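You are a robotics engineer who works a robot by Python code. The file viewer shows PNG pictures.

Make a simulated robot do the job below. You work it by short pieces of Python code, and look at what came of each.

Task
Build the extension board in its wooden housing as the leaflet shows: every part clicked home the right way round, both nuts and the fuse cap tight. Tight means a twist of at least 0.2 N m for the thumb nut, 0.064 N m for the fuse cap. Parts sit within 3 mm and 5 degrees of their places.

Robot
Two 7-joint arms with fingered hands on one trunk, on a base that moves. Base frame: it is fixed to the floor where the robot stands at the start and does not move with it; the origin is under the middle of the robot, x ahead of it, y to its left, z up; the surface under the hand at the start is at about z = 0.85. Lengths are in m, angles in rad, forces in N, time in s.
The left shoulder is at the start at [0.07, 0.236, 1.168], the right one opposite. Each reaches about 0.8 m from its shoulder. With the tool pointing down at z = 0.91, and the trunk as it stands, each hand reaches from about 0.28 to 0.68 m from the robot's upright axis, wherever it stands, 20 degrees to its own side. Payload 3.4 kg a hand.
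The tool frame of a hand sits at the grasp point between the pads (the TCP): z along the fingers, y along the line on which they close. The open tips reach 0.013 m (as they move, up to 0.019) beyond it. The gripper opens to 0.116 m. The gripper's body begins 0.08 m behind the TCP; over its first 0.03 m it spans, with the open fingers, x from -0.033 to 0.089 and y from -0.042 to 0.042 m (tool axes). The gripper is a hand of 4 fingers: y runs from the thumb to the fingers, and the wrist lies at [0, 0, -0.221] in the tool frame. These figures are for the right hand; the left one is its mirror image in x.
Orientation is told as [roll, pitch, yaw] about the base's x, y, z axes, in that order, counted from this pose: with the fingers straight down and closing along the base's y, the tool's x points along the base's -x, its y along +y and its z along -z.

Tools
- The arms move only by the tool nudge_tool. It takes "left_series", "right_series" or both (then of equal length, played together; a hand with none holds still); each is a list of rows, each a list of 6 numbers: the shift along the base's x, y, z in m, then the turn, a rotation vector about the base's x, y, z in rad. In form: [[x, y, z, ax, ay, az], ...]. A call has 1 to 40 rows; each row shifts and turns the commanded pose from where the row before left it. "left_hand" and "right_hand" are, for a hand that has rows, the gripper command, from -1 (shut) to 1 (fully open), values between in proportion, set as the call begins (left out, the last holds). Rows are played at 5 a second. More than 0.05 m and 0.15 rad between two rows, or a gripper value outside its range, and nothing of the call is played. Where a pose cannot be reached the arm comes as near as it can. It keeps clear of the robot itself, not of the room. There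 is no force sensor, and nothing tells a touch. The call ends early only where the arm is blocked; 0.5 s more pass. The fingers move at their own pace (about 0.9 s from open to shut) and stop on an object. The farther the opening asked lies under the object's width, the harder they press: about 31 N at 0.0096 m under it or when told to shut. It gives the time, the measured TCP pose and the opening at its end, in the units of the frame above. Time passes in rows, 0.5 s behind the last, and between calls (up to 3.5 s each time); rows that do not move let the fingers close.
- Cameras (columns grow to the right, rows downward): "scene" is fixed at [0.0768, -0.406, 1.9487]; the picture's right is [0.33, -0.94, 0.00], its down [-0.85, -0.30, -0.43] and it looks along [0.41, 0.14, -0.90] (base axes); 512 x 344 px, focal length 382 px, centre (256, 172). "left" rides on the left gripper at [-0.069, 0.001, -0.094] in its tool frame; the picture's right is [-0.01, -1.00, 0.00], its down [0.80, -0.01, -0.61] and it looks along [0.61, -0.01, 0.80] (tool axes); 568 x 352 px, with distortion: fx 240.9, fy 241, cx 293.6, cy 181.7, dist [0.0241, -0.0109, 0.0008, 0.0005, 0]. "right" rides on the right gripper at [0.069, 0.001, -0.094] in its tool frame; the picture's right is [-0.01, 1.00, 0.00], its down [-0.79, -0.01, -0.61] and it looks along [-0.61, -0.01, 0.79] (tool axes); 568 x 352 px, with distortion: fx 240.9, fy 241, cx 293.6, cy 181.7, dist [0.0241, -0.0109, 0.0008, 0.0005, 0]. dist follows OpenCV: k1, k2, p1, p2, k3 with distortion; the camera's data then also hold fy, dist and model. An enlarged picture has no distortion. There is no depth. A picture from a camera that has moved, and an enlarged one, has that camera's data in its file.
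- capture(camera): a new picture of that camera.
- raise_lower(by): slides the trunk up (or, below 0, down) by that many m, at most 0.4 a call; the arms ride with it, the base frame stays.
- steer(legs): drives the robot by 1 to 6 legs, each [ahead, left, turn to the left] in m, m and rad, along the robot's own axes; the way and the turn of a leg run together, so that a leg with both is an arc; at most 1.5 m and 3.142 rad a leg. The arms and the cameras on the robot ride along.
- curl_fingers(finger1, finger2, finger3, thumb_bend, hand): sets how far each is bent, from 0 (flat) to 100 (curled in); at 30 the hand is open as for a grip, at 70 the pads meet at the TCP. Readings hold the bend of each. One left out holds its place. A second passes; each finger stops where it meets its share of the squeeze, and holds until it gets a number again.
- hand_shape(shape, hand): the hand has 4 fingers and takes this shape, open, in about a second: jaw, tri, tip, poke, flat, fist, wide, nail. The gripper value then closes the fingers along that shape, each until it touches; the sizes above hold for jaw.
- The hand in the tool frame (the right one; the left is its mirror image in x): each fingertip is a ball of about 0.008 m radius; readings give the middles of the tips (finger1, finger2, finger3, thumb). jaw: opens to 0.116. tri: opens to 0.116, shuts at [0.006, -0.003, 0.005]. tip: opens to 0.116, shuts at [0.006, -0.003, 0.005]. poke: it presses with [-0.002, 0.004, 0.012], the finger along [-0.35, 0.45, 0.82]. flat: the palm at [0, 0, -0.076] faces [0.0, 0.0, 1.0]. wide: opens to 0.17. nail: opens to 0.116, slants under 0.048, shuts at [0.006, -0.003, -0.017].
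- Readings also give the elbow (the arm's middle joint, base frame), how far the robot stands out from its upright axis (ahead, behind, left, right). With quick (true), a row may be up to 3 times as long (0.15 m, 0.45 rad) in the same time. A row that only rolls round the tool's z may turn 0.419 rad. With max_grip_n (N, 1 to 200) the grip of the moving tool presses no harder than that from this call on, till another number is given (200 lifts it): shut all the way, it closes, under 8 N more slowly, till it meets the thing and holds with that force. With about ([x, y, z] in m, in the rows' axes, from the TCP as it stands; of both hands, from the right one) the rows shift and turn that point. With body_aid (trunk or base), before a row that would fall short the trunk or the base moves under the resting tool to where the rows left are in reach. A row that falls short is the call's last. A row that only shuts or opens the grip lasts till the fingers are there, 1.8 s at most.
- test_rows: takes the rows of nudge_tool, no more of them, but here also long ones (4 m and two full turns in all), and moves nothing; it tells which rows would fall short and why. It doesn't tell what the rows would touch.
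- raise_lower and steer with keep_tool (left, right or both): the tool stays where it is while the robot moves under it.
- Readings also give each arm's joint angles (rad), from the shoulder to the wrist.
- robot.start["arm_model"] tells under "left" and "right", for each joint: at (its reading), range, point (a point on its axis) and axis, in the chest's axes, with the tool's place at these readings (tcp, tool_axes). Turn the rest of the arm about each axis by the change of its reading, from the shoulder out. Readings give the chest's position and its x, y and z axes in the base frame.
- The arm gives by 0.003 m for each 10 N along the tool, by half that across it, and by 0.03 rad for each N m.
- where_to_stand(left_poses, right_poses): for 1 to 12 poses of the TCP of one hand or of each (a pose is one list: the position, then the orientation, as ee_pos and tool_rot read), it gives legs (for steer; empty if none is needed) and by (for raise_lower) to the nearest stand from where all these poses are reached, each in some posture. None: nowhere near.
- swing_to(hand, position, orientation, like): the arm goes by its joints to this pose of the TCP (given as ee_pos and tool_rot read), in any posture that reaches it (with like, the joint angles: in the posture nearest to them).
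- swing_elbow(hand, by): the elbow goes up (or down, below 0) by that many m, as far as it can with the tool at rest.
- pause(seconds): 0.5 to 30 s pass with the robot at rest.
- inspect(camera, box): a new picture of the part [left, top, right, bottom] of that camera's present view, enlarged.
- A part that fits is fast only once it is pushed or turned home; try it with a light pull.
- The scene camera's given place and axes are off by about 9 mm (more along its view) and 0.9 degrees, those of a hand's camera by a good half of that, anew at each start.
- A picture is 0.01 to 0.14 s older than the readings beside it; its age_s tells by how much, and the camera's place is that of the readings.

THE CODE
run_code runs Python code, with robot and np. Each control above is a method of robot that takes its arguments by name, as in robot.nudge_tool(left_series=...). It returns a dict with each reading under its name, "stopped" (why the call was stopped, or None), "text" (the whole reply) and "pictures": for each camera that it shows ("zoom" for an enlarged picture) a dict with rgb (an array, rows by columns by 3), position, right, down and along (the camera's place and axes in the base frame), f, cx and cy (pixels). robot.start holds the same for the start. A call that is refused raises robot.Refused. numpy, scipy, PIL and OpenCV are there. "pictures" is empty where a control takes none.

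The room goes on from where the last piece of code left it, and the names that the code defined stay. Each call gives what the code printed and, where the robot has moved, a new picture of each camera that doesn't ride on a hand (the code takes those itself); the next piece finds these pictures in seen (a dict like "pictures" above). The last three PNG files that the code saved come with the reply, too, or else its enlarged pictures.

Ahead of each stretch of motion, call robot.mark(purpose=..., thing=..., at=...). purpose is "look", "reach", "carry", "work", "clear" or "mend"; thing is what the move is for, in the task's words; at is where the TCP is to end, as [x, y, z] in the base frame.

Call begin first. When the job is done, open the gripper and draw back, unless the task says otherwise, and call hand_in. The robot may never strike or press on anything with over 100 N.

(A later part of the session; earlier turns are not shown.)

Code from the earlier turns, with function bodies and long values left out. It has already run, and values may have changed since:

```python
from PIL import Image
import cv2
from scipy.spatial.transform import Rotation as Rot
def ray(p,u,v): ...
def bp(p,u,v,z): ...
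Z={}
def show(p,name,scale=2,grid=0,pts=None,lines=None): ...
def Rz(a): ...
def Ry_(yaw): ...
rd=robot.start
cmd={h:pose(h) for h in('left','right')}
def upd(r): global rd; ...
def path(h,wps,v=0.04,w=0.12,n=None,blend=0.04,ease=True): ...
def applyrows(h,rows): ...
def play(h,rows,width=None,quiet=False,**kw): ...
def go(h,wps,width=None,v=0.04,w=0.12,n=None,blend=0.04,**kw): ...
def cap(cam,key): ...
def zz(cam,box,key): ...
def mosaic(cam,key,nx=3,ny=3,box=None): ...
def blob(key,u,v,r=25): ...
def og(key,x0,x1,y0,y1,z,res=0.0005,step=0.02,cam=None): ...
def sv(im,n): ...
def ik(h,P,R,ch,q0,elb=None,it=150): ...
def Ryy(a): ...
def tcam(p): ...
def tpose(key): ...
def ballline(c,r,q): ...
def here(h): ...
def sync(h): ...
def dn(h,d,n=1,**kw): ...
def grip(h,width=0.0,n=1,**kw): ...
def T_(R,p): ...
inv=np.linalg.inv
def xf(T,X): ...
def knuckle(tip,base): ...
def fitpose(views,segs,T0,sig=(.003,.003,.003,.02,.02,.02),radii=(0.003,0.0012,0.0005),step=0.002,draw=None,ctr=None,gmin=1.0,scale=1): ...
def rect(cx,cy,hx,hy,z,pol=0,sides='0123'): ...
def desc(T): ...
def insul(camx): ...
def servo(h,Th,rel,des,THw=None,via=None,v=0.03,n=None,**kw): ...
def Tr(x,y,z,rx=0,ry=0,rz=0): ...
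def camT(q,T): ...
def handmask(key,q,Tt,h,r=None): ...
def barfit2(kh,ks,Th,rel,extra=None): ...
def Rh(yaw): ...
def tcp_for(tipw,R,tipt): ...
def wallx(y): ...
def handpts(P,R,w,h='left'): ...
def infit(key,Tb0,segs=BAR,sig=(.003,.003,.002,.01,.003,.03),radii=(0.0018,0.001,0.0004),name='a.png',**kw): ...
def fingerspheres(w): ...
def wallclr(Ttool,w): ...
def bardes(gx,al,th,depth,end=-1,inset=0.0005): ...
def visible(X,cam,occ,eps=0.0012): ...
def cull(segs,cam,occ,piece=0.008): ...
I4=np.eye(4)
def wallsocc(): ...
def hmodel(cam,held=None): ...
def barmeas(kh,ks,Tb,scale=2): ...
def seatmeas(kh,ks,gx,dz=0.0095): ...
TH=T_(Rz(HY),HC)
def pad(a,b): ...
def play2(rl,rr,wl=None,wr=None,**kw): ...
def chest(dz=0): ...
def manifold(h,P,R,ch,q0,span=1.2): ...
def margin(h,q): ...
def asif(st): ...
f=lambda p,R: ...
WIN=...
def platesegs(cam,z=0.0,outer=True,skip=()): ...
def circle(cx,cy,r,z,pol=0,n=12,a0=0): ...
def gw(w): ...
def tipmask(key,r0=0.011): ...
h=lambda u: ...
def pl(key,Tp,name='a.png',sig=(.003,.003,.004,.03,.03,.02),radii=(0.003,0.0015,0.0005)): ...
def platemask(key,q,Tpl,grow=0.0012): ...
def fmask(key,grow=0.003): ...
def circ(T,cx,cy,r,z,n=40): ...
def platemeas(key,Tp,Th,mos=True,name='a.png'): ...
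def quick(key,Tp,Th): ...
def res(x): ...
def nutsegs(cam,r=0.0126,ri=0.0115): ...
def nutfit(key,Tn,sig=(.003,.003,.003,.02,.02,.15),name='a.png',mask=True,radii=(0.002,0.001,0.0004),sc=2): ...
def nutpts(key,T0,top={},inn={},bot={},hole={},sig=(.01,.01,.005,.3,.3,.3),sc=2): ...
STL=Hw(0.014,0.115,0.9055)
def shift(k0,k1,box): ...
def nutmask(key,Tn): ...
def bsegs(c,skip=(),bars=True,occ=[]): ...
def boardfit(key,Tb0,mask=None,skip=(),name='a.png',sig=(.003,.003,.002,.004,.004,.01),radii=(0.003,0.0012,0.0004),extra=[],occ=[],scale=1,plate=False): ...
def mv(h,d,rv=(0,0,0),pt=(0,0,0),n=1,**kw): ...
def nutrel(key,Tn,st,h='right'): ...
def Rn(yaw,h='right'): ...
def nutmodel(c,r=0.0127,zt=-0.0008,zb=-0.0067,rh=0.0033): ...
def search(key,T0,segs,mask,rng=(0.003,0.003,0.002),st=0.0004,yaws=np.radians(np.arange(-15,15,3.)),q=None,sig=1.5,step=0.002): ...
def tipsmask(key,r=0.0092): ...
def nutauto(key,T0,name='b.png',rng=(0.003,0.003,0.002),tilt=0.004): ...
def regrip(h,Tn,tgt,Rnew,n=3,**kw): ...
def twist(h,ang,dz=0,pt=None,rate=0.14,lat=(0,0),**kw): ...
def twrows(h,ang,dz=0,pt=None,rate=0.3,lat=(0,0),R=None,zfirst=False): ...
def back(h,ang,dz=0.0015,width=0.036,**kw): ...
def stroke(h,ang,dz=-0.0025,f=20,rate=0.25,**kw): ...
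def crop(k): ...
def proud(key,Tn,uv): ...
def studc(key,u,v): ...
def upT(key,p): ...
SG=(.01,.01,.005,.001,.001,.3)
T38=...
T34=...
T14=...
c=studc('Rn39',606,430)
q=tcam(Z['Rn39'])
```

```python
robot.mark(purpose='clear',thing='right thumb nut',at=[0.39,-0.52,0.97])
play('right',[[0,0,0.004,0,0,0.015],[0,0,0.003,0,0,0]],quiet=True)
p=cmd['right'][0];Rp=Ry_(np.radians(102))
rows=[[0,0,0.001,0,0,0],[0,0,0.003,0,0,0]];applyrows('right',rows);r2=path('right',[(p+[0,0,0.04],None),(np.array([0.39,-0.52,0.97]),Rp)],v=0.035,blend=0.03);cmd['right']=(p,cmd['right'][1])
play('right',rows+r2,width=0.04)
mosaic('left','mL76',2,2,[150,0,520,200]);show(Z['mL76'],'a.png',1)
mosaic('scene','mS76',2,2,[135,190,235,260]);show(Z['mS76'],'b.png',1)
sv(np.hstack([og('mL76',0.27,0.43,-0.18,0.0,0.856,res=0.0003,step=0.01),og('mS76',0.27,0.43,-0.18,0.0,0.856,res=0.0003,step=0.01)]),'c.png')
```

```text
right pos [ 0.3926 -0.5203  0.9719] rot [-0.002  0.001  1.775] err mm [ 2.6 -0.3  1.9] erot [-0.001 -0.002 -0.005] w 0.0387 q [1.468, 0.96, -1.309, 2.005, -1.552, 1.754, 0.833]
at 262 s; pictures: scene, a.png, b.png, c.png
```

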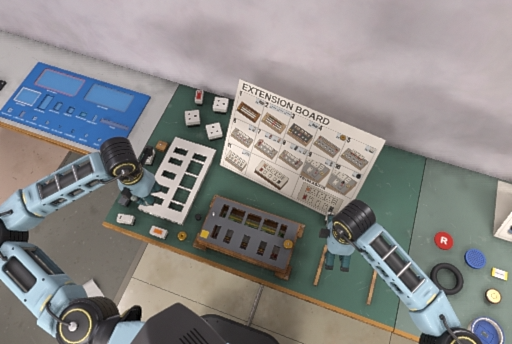

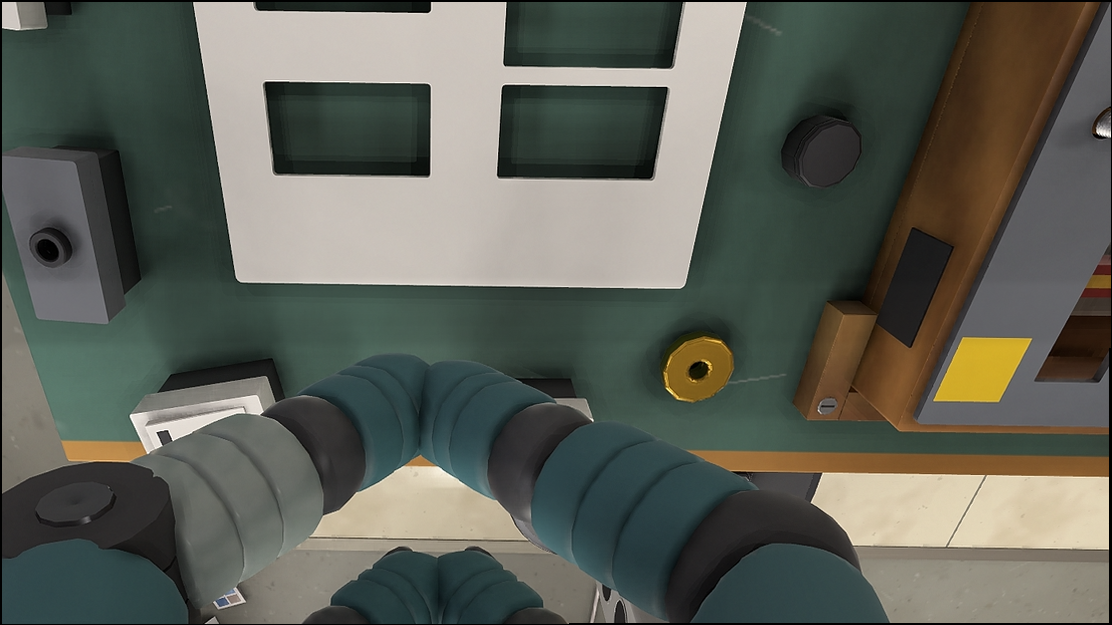

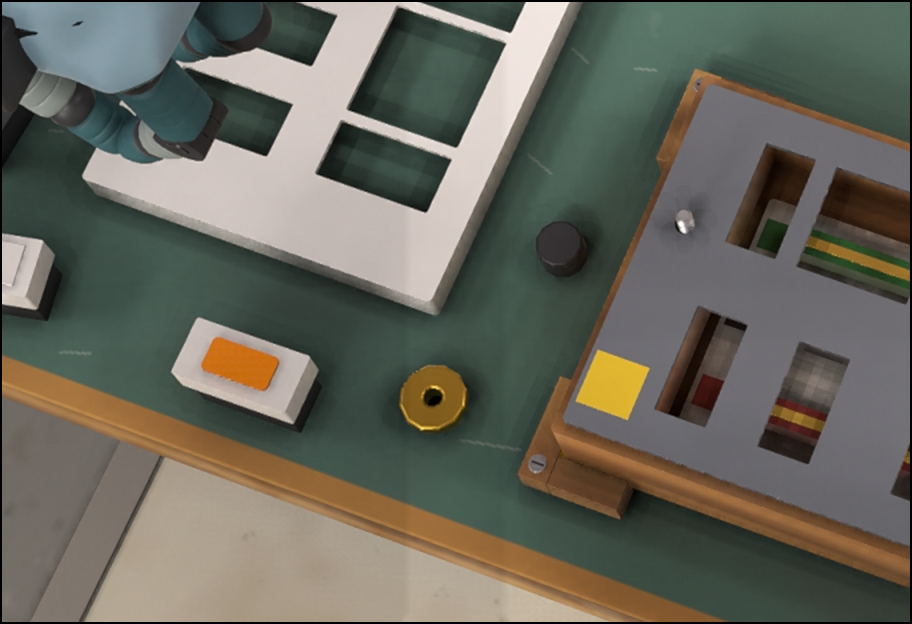

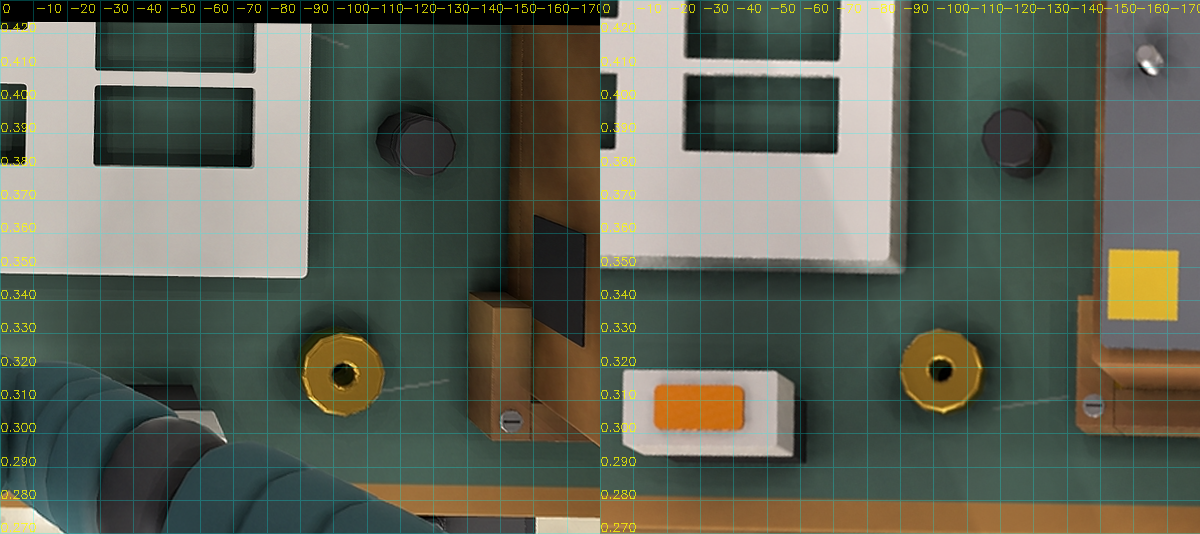

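```python
def handsph(w,shape='nail',wfree=None,h='left'):
    S=[];cs=-1 if h=='left' else 1
    for sx in(1,-1):
        ww=w if (sx==cs or wfree is None) else wfree
        for sy in(1,-1):
            z=-0.017 if shape=='nail' else 0.005+0.004*np.sin(np.pi*min(ww/0.116,1))
            t=np.array([sx*0.019,sy*(ww/2+0.0075),z]);b=np.array([sx*0.019,sy*0.029,-0.08]);k=knuckle(t,b)+[0,sy*0.001,0];u=(k-t)/np.linalg.norm(k-t);dj=t+u*0.019
            for s in np.linspace(0,1,5): S+=[(*(t+s*(dj-t)),0.0085+0.001*s),(*(dj+s*(k-dj)),0.0105),(*(k+s*(b-k)),0.0118)]
            S+=[(*(k+[d,0,0]),0.011) for d in(-0.003,0.003)]
            S+=[(*(t+[d,0,0.0115]),0.0008) for d in(-0.004,0.004)]
    S+=[(x,y,z,0.015) for x in(-0.019,0,0.019) for y in(-0.028,0,0.028) for z in(-0.092,-0.11)]
    S+=[(0,0,z,0.04) for z in(-0.135,-0.16)]+[(0,0,-0.221,0.06)]
    S+=[(cs*0.075,0,-0.103,0.018),(cs*0.06,0,-0.125,0.012)]
    return np.array(S)
def bdist(P,T,lo,hi):
    X=xf(inv(T),P);d=np.maximum(np.array(lo)-X,X-np.array(hi));return np.linalg.norm(np.maximum(d,0),axis=1)+np.minimum(d.max(1),0)
def clr(Tt,S,obs):
    P=xf(Tt,S[:,:3]);return {k:round(float((bdist(P,*o)-S[:,3]).min()*1000),1) for k,o in obs.items()}
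OB={'bracket':(I4,(0.299,-0.158,0.84),(0.339,-0.146,0.860)),'cover':(I4,(0.3485,-0.0895,0.84),(0.62,0.05,0.862)),'orange':(I4,(0.291,-0.0625,0.84),(0.313,-0.017,0.883)),'cap':(I4,(0.378,-0.1325,0.84),(0.396,-0.1145,0.861)),'housing':(TH,(-0.072,-0.132,0.84),(0.072,0.132,0.8965))}
NL=np.array([0.3185,-0.1025,0.856])
def Rt_(yaw,tilt,h='left'): return Ry_(yaw)@Ryy(tilt if h=='left' else -tilt)
def nuttgt(tilt,h='left',v=0.0035):
    s=-1 if h=='left' else 1;return np.array([s*(0.019-v*np.sin(tilt)),0,-0.004-v*np.cos(tilt)])
for yd in(80,90,100):
    for td in(5,10,15,20):
        R=Rt_(np.radians(yd),np.radians(td));Tt=T_(R,NL-R@nuttgt(np.radians(td)))
        a=clr(Tt,handsph(0.034),OB);b=clr(Tt,handsph(0.012,wfree=-0.004),OB);print(yd,td,{k:min(a[k],b[k]) for k in a})
q0=np.array(rd['left_joint angles'])
for P,yd,td in[(NL,45,8),(NL,90,15),(STL,140,15),(STL,190,15),(STL,200,5),(STL,100,5),(STL,0,5),(STL,-120,5)]:
    R=Rt_(np.radians(yd),np.radians(td));q0,e,pts=ik('left',P-R@nuttgt(0),R,chest(),q0);print(yd,np.round(q0,2),round(e,4),np.round(pts[3],2))
```

```text
80 5 {'bracket': -2.6, 'cover': 9.0, 'orange': 22.0, 'cap': 14.7, 'housing': -3.9}
80 10 {'bracket': 0.5, 'cover': 7.7, 'orange': 19.8, 'cap': 14.9, 'housing': 0.4}
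80 15 {'bracket': 4.0, 'cover': 6.4, 'orange': 17.7, 'cap': 15.2, 'housing': 4.1}
80 20 {'bracket': 7.5, 'cover': 5.0, 'orange': 15.0, 'cap': 15.6, 'housing': 7.7}
90 5 {'bracket': 1.0, 'cover': 4.5, 'orange': 27.7, 'cap': 16.9, 'housing': 5.5}
90 10 {'bracket': 1.9, 'cover': 3.3, 'orange': 25.8, 'cap': 18.8, 'housing': 8.7}
90 15 {'bracket': 5.1, 'cover': 2.0, 'orange': 23.9, 'cap': 19.9, 'housing': 11.7}
90 20 {'bracket': 8.6, 'cover': 0.7, 'orange': 21.7, 'cap': 21.0, 'housing': 13.7}
100 5 {'bracket': -2.6, 'cover': 0.7, 'orange': 32.5, 'cap': 13.0, 'housing': 6.5}
100 10 {'bracket': 0.5, 'cover': -0.3, 'orange': 31.1, 'cap': 15.8, 'housing': 8.4}
100 15 {'bracket': 4.0, 'cover': -1.2, 'orange': 29.3, 'cap': 18.4, 'housing': 10.5}
100 20 {'bracket': 7.5, 'cover': -2.0, 'orange': 25.4, 'cap': 20.8, 'housing': 12.9}
45 [ 1.03  1.15 -1.27  2.25 -1.73  1.51  0.28] 0.0 [0.16 0.16 1.08]
90 [ 0.86  1.26 -1.11  2.28 -1.72  1.32  0.96] 0.0 [0.13 0.17 1.09]
140 [ 1.12  0.86 -1.18  2.07 -1.92  1.51  2.  ] 0.0 [0.22 0.11 1.07]
190 [ 1.15  0.78 -1.22  2.07 -2.07  1.7   2.93] 0.0 [0.24 0.09 1.07]
200 [ 1.26  0.76 -1.31  1.93 -1.85  1.69  3.  ] 0.0119 [0.25 0.09 1.09]
100 [ 1.32  0.77 -1.37  1.93 -1.71  1.57  1.32] 0.0005 [0.25 0.09 1.1 ]
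0 [ 1.37  0.77 -1.43  1.93 -1.62  1.66 -0.42] 0.0009 [0.25 0.09 1.11]
-120 [ 1.45  0.78 -1.53  1.93 -1.73  1.62 -2.52] 0.0 [0.25 0.09 1.12]
at 262 s; pictures: none, as the robot has not moved
```

```python
TL=np.radians(13);Rg=Rt_(np.radians(86),TL);Pg=NL-Rg@nuttgt(TL)
robot.mark(purpose='reach',thing='left thumb nut',at=[float(x) for x in Pg])
upd(robot.hand_shape(shape='nail',hand='left'));sync('left')
go('left',[(Pg+[0,0.005,0.075],Rg),(Pg+[-0.001,0,0.024],Rg)],width=0.034,max_grip_n=10,w=0.13)
cap('left','L77');show(Z['L77'],'a.png',2)
zz('left',[226,70,366,157],'Ln1');show(Z['Ln1'],'b.png',2);print(rd['left_fingertips'])
```

```text
left pos [ 0.3159 -0.1236  0.8746] rot [0.003 0.224 1.501] err mm [-0.2 -1.7 -2.3] erot [ 0.003  0.003 -0.001] w 0.0341 q [1.496, 1.272, -1.702, 2.307, -1.593, 1.253, 0.949]
[[-0.0191, 0.0258, -0.0171], [0.0191, 0.0248, -0.0169], [0.0194, -0.0244, -0.0173], [-0.0183, -0.0248, -0.0172]]
at 267 s; pictures: scene, a.png, b.png
```

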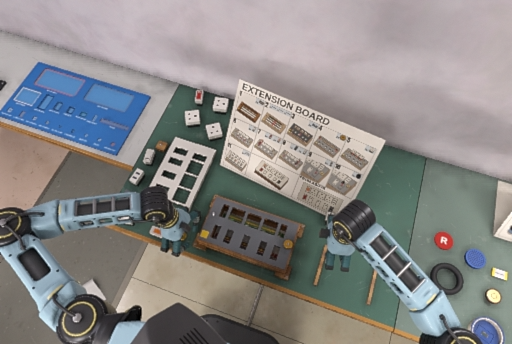

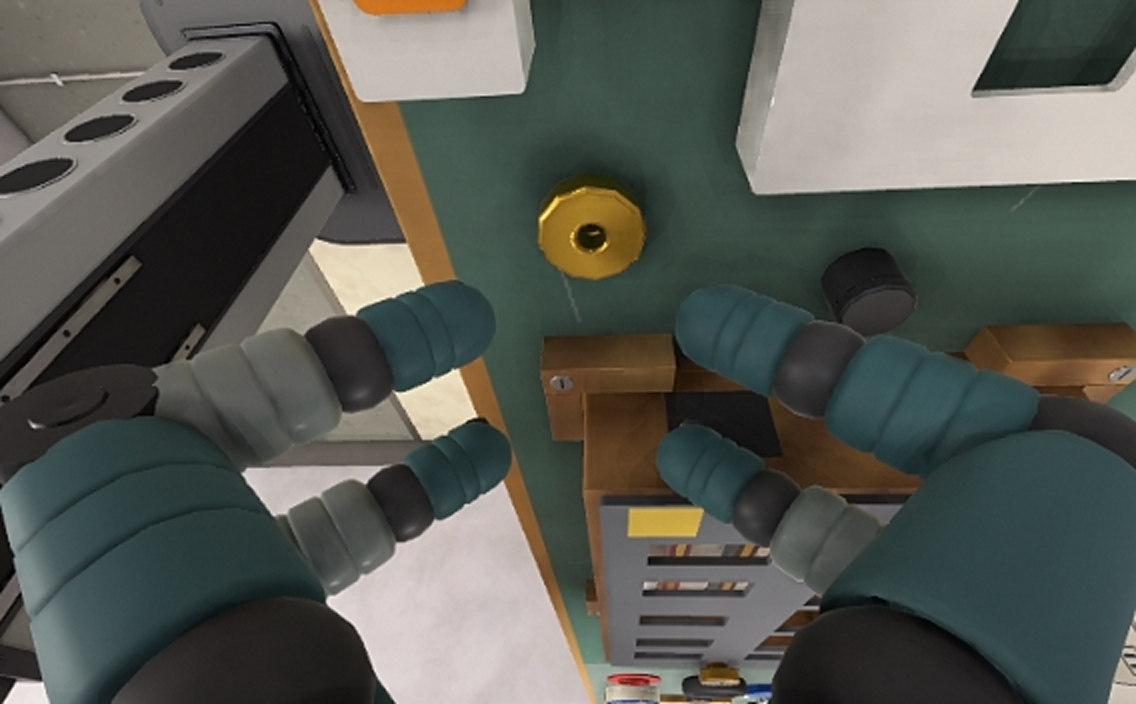

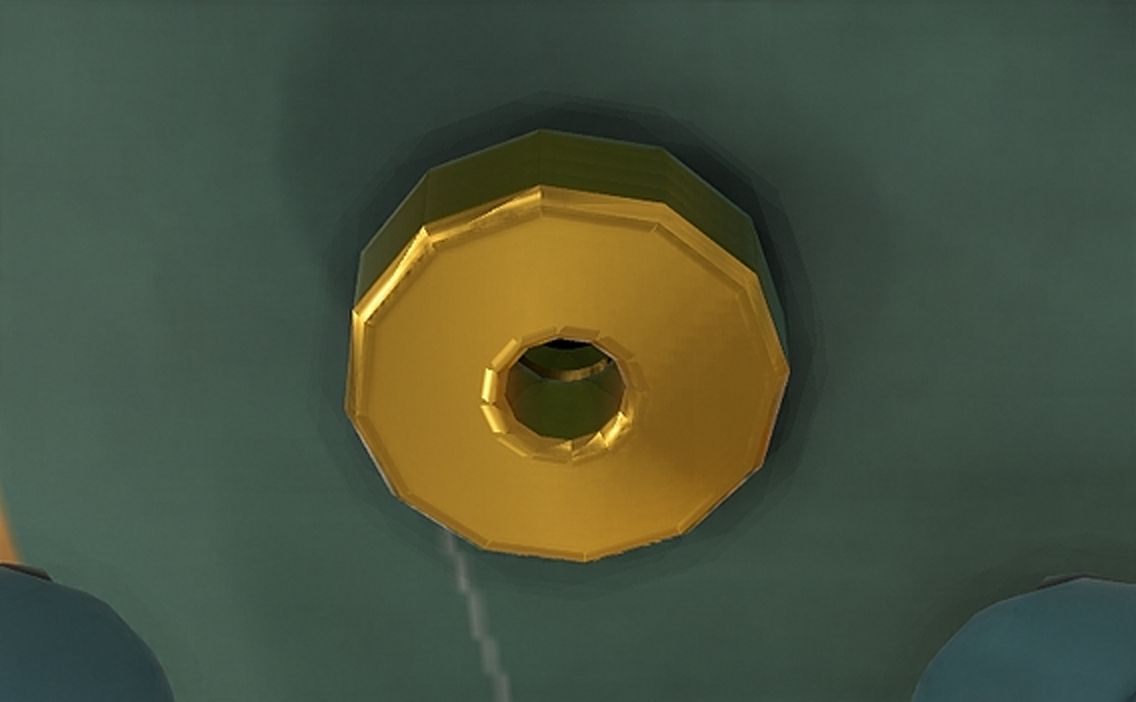

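```python
def upT(key,p):
    Pt,Rt=tpose(key);z=Rt.T@[0,0,1];s=1 if Z[key]['cam']=='right' else -1
    x=np.array([s,0,0.]);x-=z*(x@z);x/=np.linalg.norm(x);return T_(np.array([x,np.cross(z,x),z]).T,p)
Tn=nutpts('Ln1',upT('Ln1',[-0.022,0,0.014]),sig=SG,top={0:(541,184),1:(666,202),2:(757,273),3:(790,372),4:(761,470),5:(686,537),6:(584,563),7:(479,550),8:(393,494),9:(345,410),10:(352,309),11:(423,225)},inn={0:(544,205),1:(655,231),2:(737,294),3:(770,380),6:(583,550),9:(361,414),10:(371,324),11:(437,251)},bot={0:(540,128),1:(661,147),2:(751,217),11:(428,169),10:(361,253)})
Pt,Rt=tpose('Ln1');print('world',xf(T_(Rt,Pt),Tn[:3,3]))
ims=[]
for key,hh in(('L77','left'),('R67','right')):
    q=tcam(Z[key]);tp=np.array(Z[key]['rd'][hh+'_fingertips']);tp[:,0]=np.sign(tp[:,0])*0.019;tp[:,1]=np.sign(tp[:,1])*np.abs(tp[:,1]).mean();tp[:,2]=tp[:,2].mean()
    show(q,'t.png',4,lines=[np.array(ballline(t,0.008,q)) for t in tp]);ims.append(np.array(Image.open('t.png'))[480:1050,800:1550])
sv(np.hstack(ims),'a.png')
```

```text
res 0.72 nut top [-24.47  -1.57  12.99] axis [ 0.224  0.002 -0.975]
world [ 0.3178 -0.1037  0.8576]
at 267 s; pictures: a.png
```

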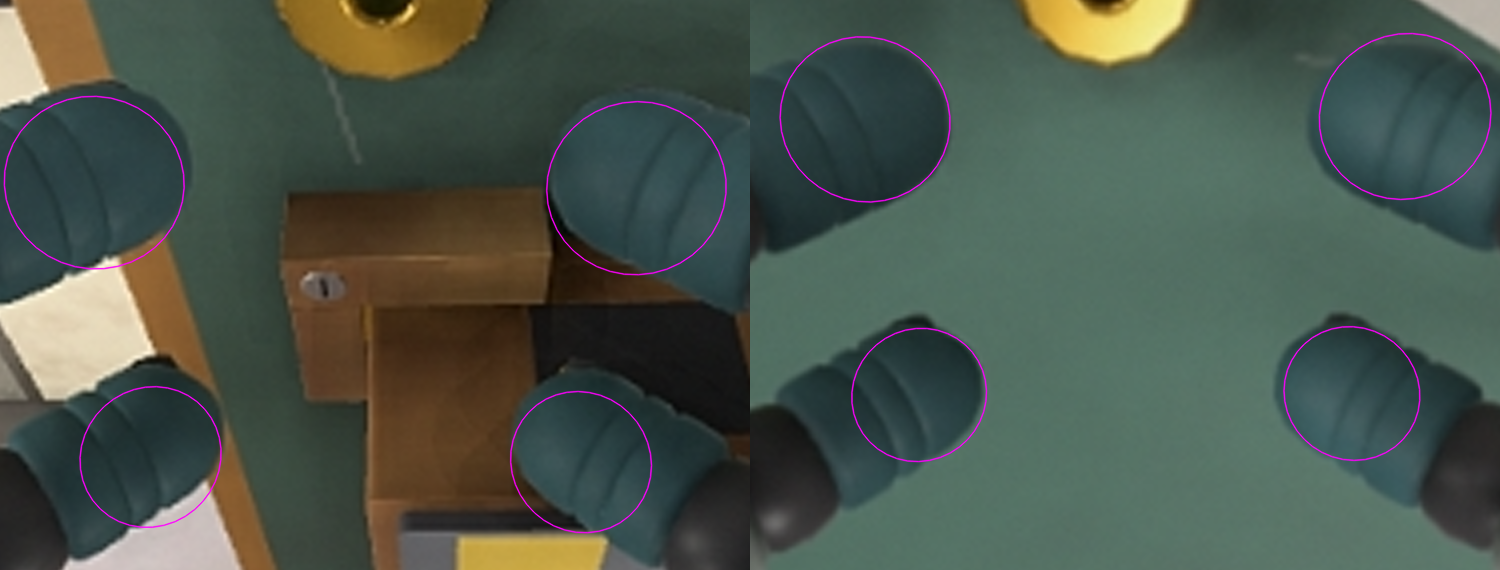

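```python
TGL=np.array([-0.0193,-0.0004,-0.0066])
regrip('left',Tn,TGL,cmd['left'][1],n=4)
zz('left',[226,100,366,187],'Ln2');show(Z['Ln2'],'b.png',2)
cap('left','L78');show(Z['L78'],'a.png',2)
```

```text
move [  1.2   0.6 -20.2]
left pos [ 0.3176 -0.1235  0.8562] rot [0.003 0.224 1.5  ] err mm [ 0.3 -2.2 -0.5] erot [ 0.003  0.003 -0.002] w 0.0341 q [1.454, 1.257, -1.724, 2.283, -1.641, 1.211, 0.944]
at 269 s; pictures: scene, b.png, a.png
```

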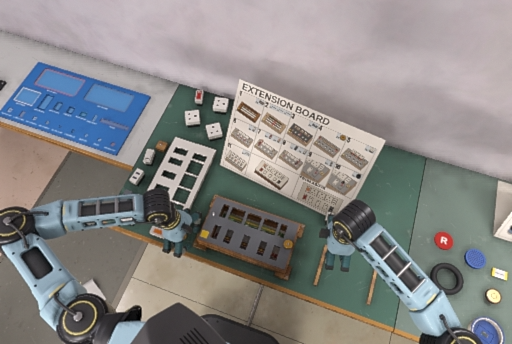

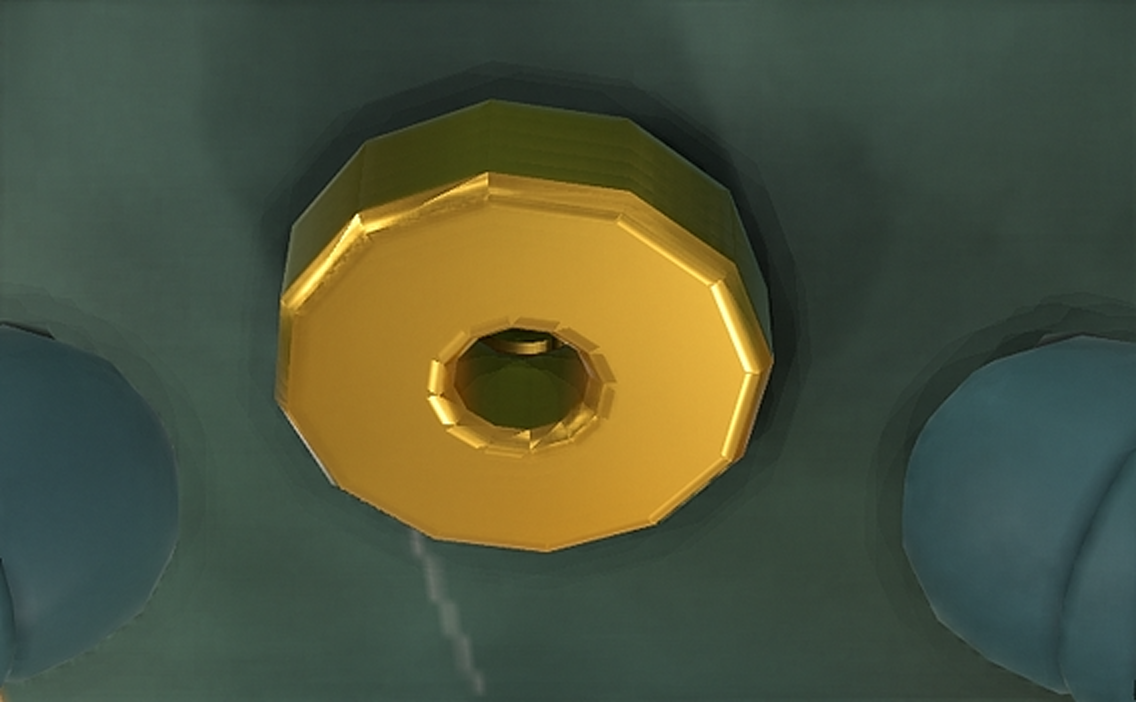

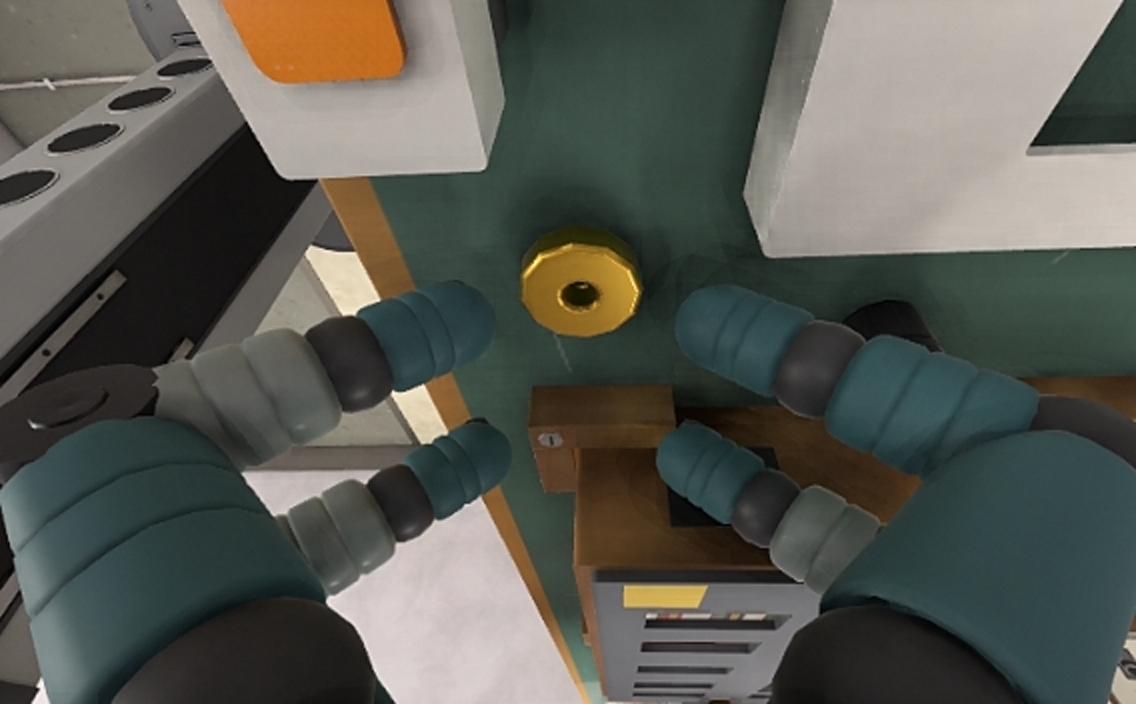

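```python
Tn=nutpts('Ln2',upT('Ln2',TGL),sig=SG,top={0:(487,172),1:(630,191),2:(736,263),3:(773,361),4:(743,456),5:(658,524),6:(548,552),7:(431,538),8:(331,484),9:(275,399),10:(280,300),11:(357,213)},inn={0:(490,203),1:(615,222),2:(712,287),3:(746,373),4:(719,456),10:(299,315),11:(369,240)},bot={0:(491,99),1:(628,119),2:(728,191),11:(363,143),10:(291,229)})
print('world offset',Rg@(Tn[:3,3]-TGL)*1000)
```

```text
res 0.74 nut top [-19.96   0.55  -5.72] axis [ 0.223  0.001 -0.975]
world offset [-0.9176  0.5145 -1.0027]
at 269 s; pictures: none, as the robot has not moved
```

```python
dn('left',[-0.0004,0.0004,-0.0008])
grip('left',0.0,max_grip_n=6);print(rd['left_fingertips'])
zz('left',[226,100,366,187],'Ln3');show(Z['Ln3'],'a.png',2)
```

```text
left pos [ 0.3169 -0.1221  0.8549] rot [0.001 0.224 1.501] err mm [ 0.  -1.2 -1. ] erot [ 0.003  0.001 -0.   ] w 0.0341 q [1.452, 1.26, -1.726, 2.288, -1.646, 1.21, 0.944]
left pos [ 0.317  -0.1223  0.8545] rot [0.001 0.224 1.5  ] err mm [ 0.1 -1.4 -1.4] erot [ 0.003  0.001 -0.001] w 0.0087 q [1.452, 1.258, -1.726, 2.286, -1.646, 1.21, 0.946]
[[-0.0188, 0.0152, -0.0168], [0.0192, 0.0071, -0.0176], [0.0187, -0.0073, -0.0179], [-0.0178, -0.0143, -0.0185]]
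at 271 s; pictures: scene, a.png
```

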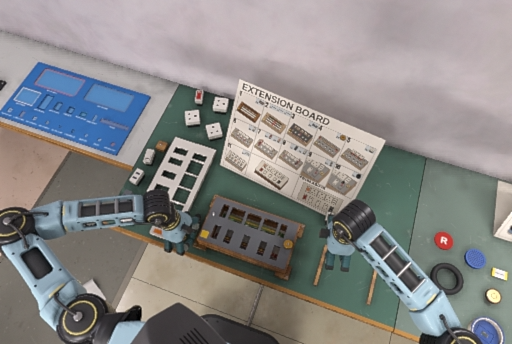

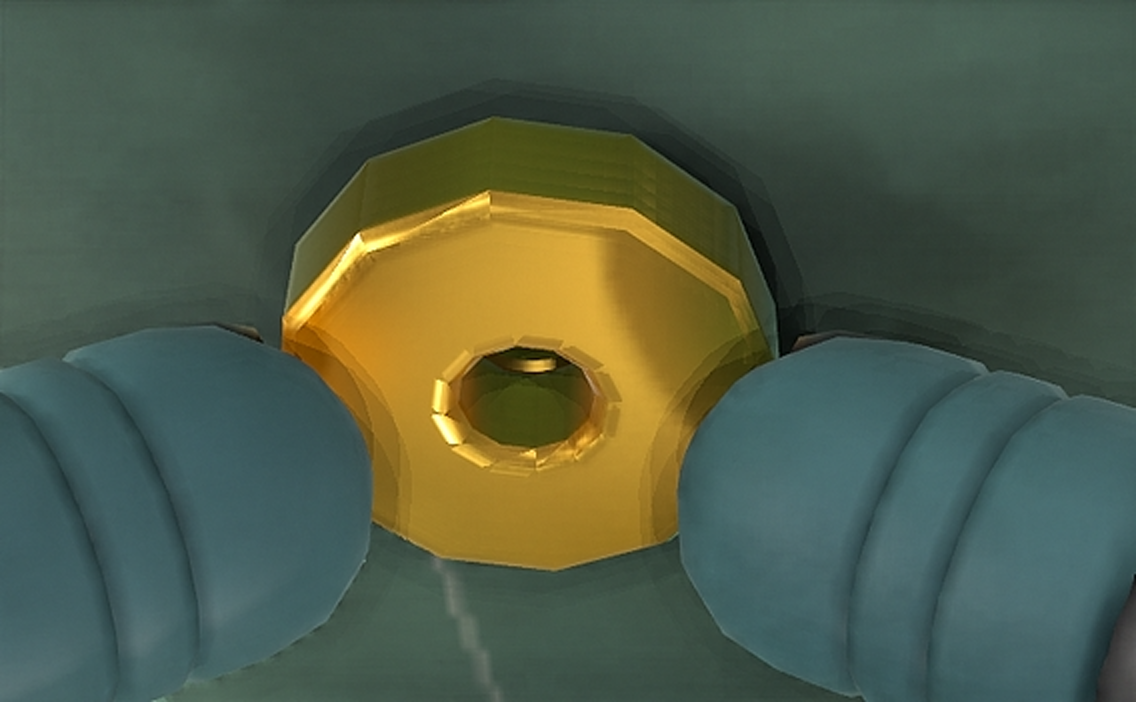

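```python
robot.mark(purpose='carry',thing='left thumb nut',at=[0.395,-0.157,0.905])
play('left',[[0,0,0.003,0,0,0],[0,0,0.006,0,0,0],[0,0,0.007,0,0,0]]);print(rd['left_fingertips'])
zz('left',[226,100,366,187],'Ln4');show(Z['Ln4'],'a.png',2)
```

```text
left pos [ 0.3174 -0.1234  0.871 ] rot [0.001 0.224 1.501] err mm [ 0.5 -2.5 -0.9] erot [ 0.003  0.001 -0.   ] w 0.0084 q [1.478, 1.269, -1.696, 2.302, -1.606, 1.246, 0.949]
[[-0.0188, 0.0152, -0.0168], [0.0192, 0.0057, -0.0189], [0.0195, -0.0052, -0.0195], [-0.0188, -0.0146, -0.0169]]
at 272 s; pictures: scene, a.png
```

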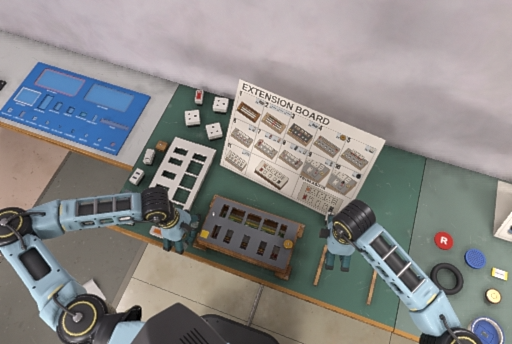

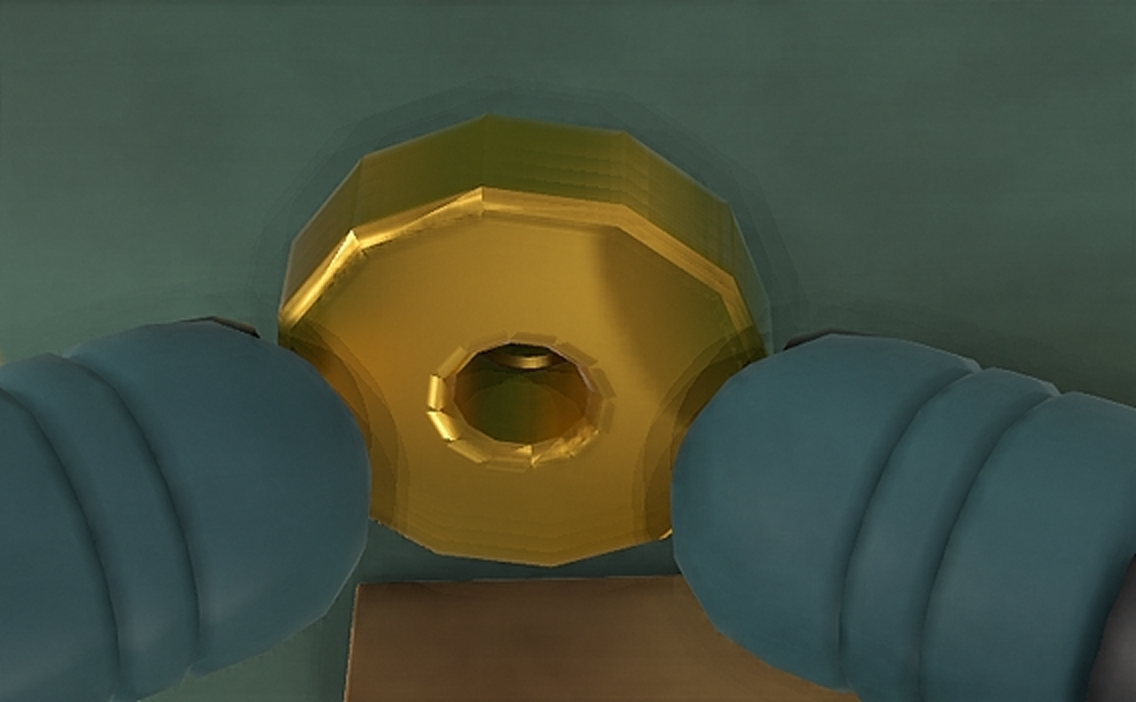

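```python
Tn=nutpts('Ln4',Tn,top={0:(481,186),1:(626,204),2:(733,277),5:(664,540),6:(553,567),7:(434,553),10:(278,320),11:(351,230)},inn={0:(483,217),1:(611,236),2:(709,300),11:(366,257)},bot={0:(486,114),1:(624,131),2:(727,203),11:(361,158),10:(291,244)})
TB=T_(Rz(-0.0205),[0.3824,-0.2905,0.8965])
STL=xf(TB,np.array([0.014,0.115,0.009]));STR=xf(TB,np.array([0,-0.115,0.009]))
def levelR(R,ax):
    a=R@ax;v=np.cross(a,[0,0,1]);return Rot.from_rotvec(v/np.linalg.norm(v)*np.arcsin(np.linalg.norm(v))).as_matrix()@R
R=levelR(Rt_(np.radians(176),TL),Tn[:3,2]);P=STL+[0,0,0.008+0.005]-R@Tn[:3,3]
p0,R0=cmd['left'];Rm=Rt_(np.radians(105),TL)
wps=[(p0+[0.002,0.004,0.035],R0),(p0+[0.02,0,0.06],Rm),(P+[-0.005,0.003,0.014],R),(P+[0,0.001,0.001],R)]
go('left',wps,v=0.02,w=0.11,blend=0.02)
mosaic('left','mL79',2,1,[30,0,540,230]);show(Z['mL79'],'a.png',1)
zz('left',[226,100,366,187],'Ln5');show(Z['Ln5'],'b.png',2)
```

```text
res 0.57 nut top [-19.52   0.55  -6.57] axis [ 0.207  0.014 -0.978]
left pos [ 0.4186 -0.177   0.9158] rot [0.011 0.209 3.074] err mm [-0.6 -1.3 -1.3] erot [ 0.003 -0.001 -0.   ] w 0.0078 q [1.592, 0.84, -1.649, 2.056, -1.778, 1.415, 2.74]
at 277 s; pictures: scene, a.png, b.png
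```

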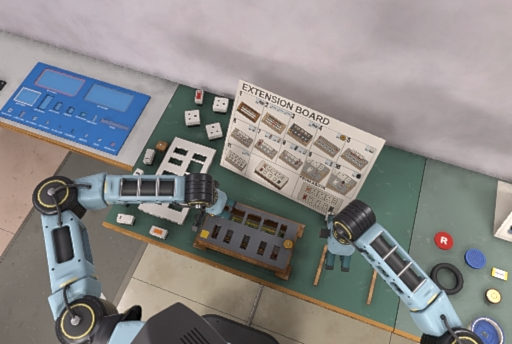

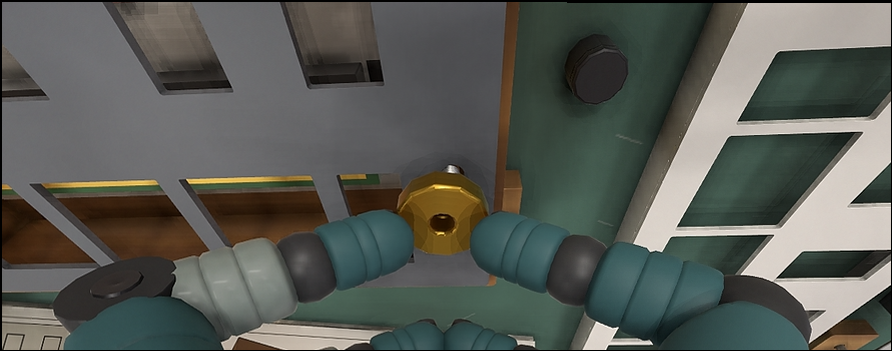

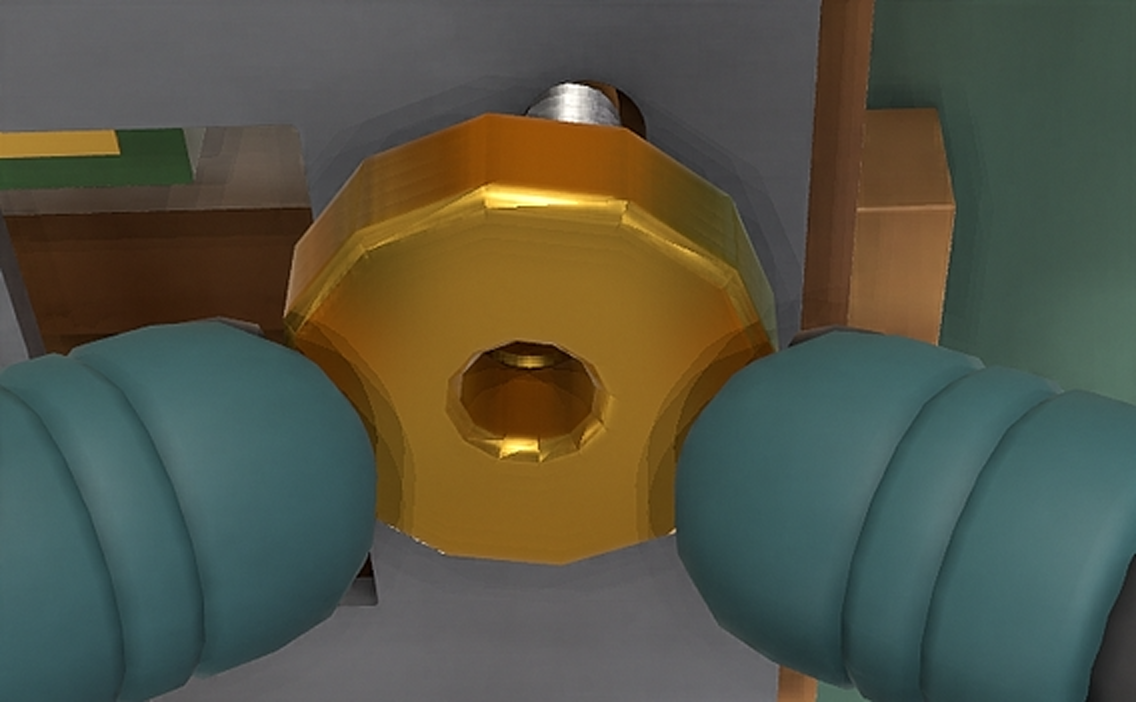

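```python
def platefit(key,Tb0,mask=None,skip=(),occ=[],name='a.png',ctr=None,rng=(0.003,0.003,0.002),sig=(.002,.002,.002,.006,.006,.01),extra=[],scale=1,pre=True):
    q=tcam(Z[key]);m=fmask(key)
    if mask is not None: m=m|mask
    c=xf(inv(Tb0),q['position']);segs=platesegs(c,skip=skip)
    far=[]
    for k in'sb':
        for i,(cx,cy,hx,hy) in enumerate(WIN[k]):
            if k+str(i) in skip: continue
            sd=('0' if c[1]>cy-hy+0.03 else '')+('1' if c[0]<cx+hx-0.03 else '')+('2' if c[1]<cy+hy-0.03 else '')+('3' if c[0]>cx-hx+0.03 else '');far+=rect(cx,cy,hx,hy,0,0,sd)
    if occ: segs=cull(segs,c,occ);far=cull(far,c,occ)
    ctr=xf(inv(Tb0),np.zeros(3))*[1,1,0] if ctr is None else np.array(ctr,float)
    T=Tb0
    if pre:
        sh=[(np.array(s[0])-ctr,np.array(s[1])-ctr,0) for s in segs+far+extra]
        T=search(key,Tb0@Tr(*ctr),sh,m,rng,yaws=[-0.008,0,0.008],step=0.003)@Tr(*-ctr)
    dr={};T=fitpose([(key,q,m)],segs+far+extra,T,sig=sig,radii=(0.0008,0.0005,0.0003),draw=dr,ctr=ctr,scale=scale);sv(dr[key],name);return T
Tn=nutpts('Ln5',Tn,top={0:(485,183),1:(630,200),2:(736,273),5:(668,536),6:(560,563),7:(444,554),10:(284,318),11:(357,228)},inn={0:(486,213),1:(616,232),2:(714,296),11:(371,254)},bot={0:(486,113),1:(625,127),2:(730,196),11:(365,158),10:(295,242)})
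Pt,Rt=tpose('Ln5');Tb=platefit('mL79',inv(T_(Rt,Pt))@TB,nutmask('mL79',Tn))
rel=inv(Tb)@Tn;print('bottom-stud',np.round((xf(rel,np.array([0,0,-0.008]))-[0.014,0.115,0.009])*1000,2),'axis',rel[:3,2]);print(desc(T_(Rt,Pt)@Tb))
show(tcam(Z['Ln5']),'b.png',2,lines=[circ(Tb,0.014,0.115,0.0035,0),circ(Tb,0.014,0.115,0.003,0.003)])
```

```text
res 0.72 nut top [-19.52   0.27  -6.24] axis [ 0.205  0.007 -0.979]
  search 1.92 [ 0.2  2.2 -0.4] 0
  fit n=222 med=0.057mm inl=0.92 dx=[-0.3  0.1  0.5  3.5 -7.   4.6]
bottom-stud [ 1.97 -2.68  3.88] axis [0.0044 0.0071 1.    ]
[ 382.84 -288.41  895.9 ] rv [  3.5  -7.  -15.9]
at 277 s; pictures: a.png, b.png
```

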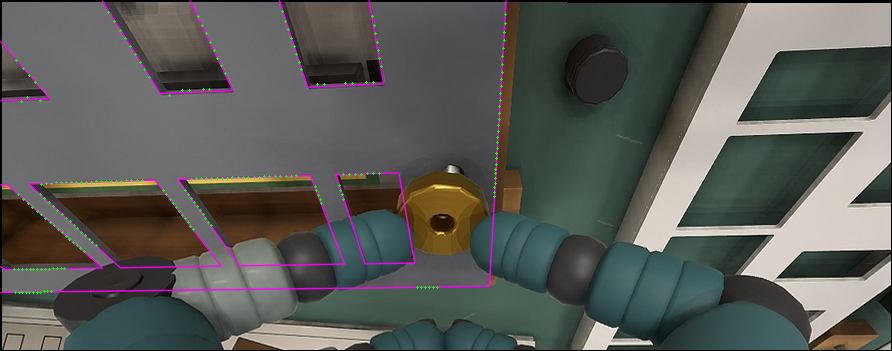

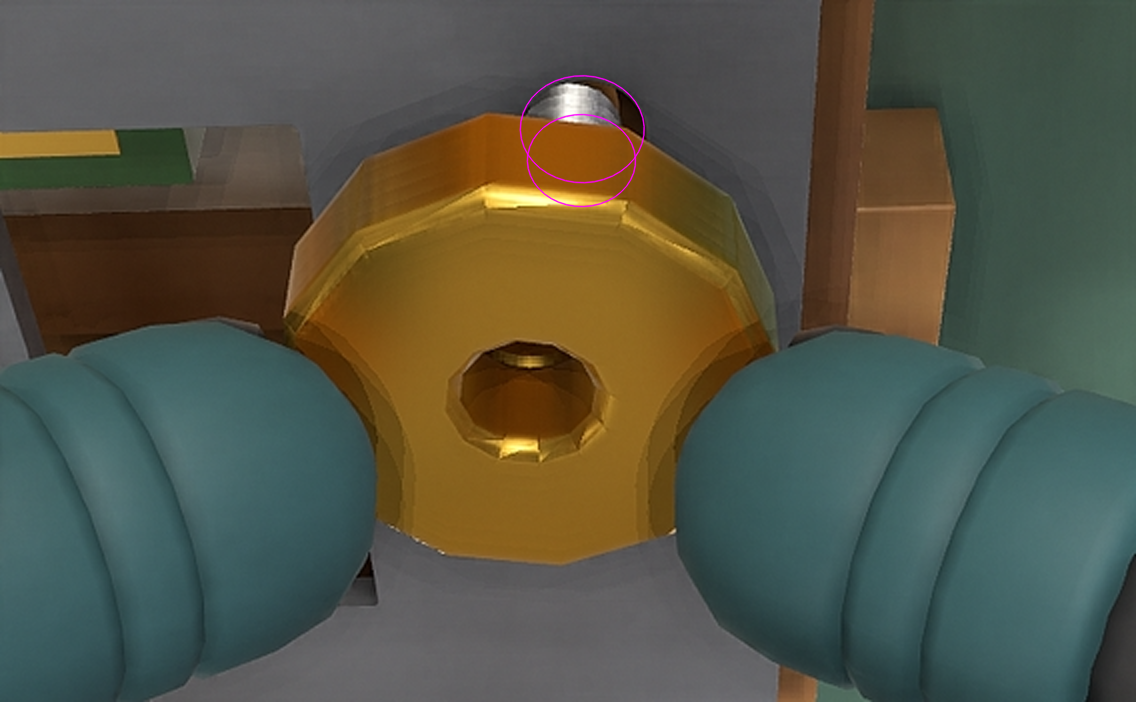

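```python
mv('left',[-0.0014,0.0017,-0.0026],n=2)
def nutrelL(key,Tn):
    mosaic('left',key,2,1,[30,0,540,230]);Pt,Rt=here('left')
    Tb=platefit(key,inv(T_(Rt,Pt))@TB@Tr(0,0.002,0),nutmask(key,Tn))
    rel=inv(Tb)@Tn;print('bottom-stud',np.round((xf(rel,np.array([0,0,-0.008]))-[0.0143,0.1145,0.009])*1000,2),'axis',rel[:3,2]);return Tb
Tb=nutrelL('mL80',Tn)
zz('left',[226,100,366,187],'Ln6');show(Z['Ln6'],'b.png',2)
```

```text
left pos [ 0.4184 -0.1764  0.9131] rot [0.012 0.204 3.073] err mm [ 0.6 -2.4 -1.4] erot [ 0.002  0.004 -0.001] w 0.0079 q [1.587, 0.845, -1.649, 2.056, -1.777, 1.412, 2.737]
  search 1.92 [-0.2 -0.6  0.4] 0
  fit n=219 med=0.059mm inl=0.92 dx=[ 0.1  0.2  0.1  3.2 -5.7  5.2]
bottom-stud [ 0.27 -1.25  1.92] axis [0.0093 0.0093 0.9999]
at 277 s; pictures: scene, a.png, b.png
```

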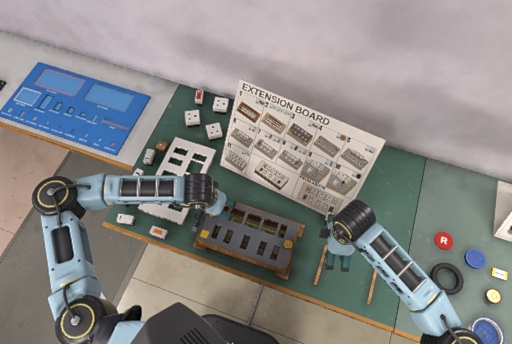

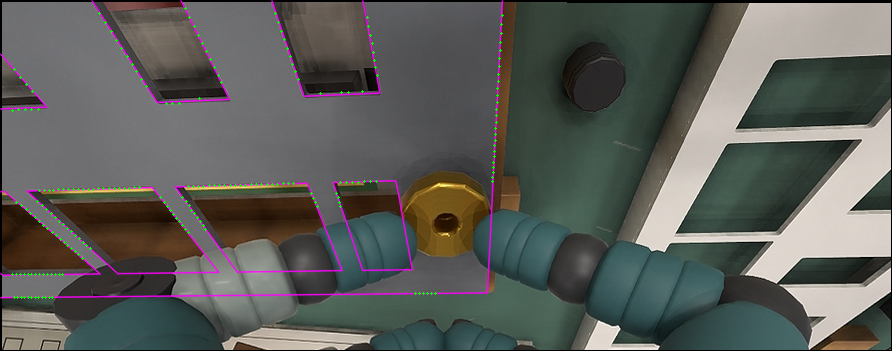

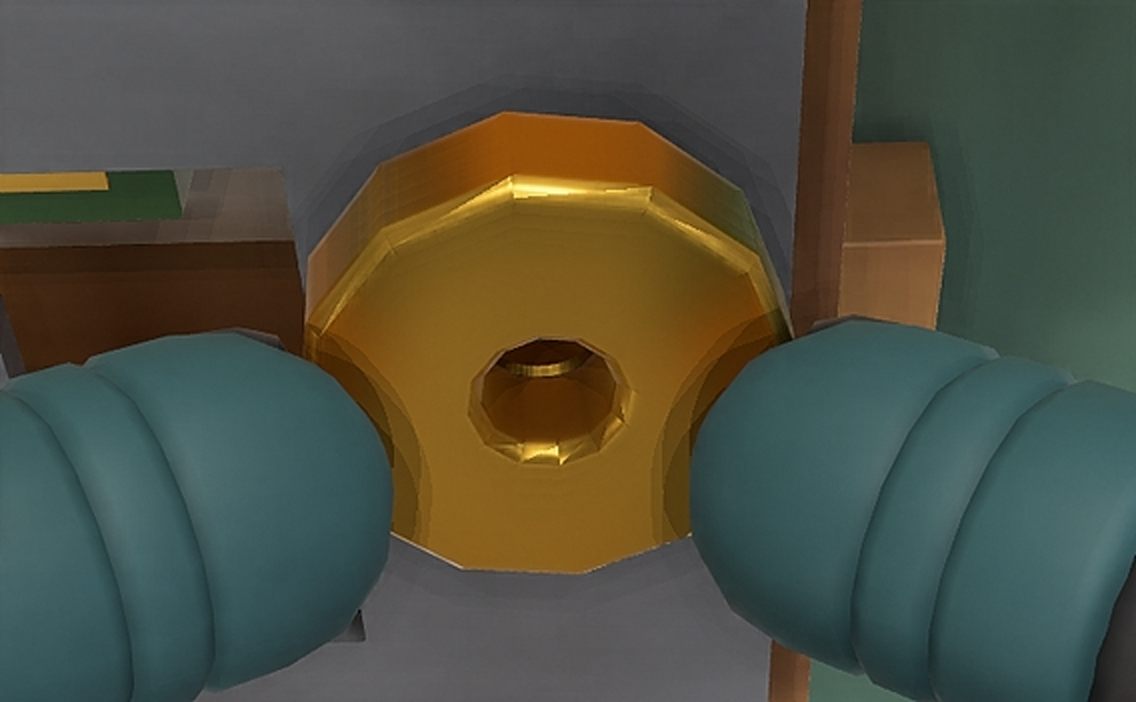

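```python
Tn=nutpts('Ln6',Tn,top={0:(511,174),1:(655,185),2:(761,256),5:(689,537),6:(581,573),7:(464,569),10:(305,323),11:(379,226)},inn={0:(513,203),1:(644,216),2:(739,281),11:(394,253)},bot={0:(503,112),1:(641,122),2:(742,189),11:(380,165),10:(309,258)})
rel=inv(Tb)@Tn;print('bottom-stud',np.round((xf(rel,np.array([0,0,-0.008]))-[0.0143,0.1145,0.009])*1000,2),'axis',rel[:3,2])
mv('left',[0,0.0009,-0.004],n=3);print(rd['left_fingertips'])
zz('left',[226,100,366,187],'Ln7');show(Z['Ln7'],'b.png',2)
```

```text
res 0.83 nut top [-19.78  -0.95  -6.62] axis [ 0.137 -0.068 -0.988]
bottom-stud [ 0.52 -0.63  2.27] axis [-0.0553  0.0879  0.9946]
left pos [ 0.4204 -0.1745  0.9105] rot [0.013 0.201 3.075] err mm [ 2.6 -1.4 -0. ] erot [0.002 0.008 0.   ] w 0.008 q [1.58, 0.848, -1.653, 2.054, -1.782, 1.405, 2.733]
[[-0.0183, 0.0149, -0.017], [0.0192, 0.0057, -0.0189], [0.0195, -0.0052, -0.0195], [-0.0185, -0.0143, -0.0172]]
at 278 s; pictures: scene, b.png
```

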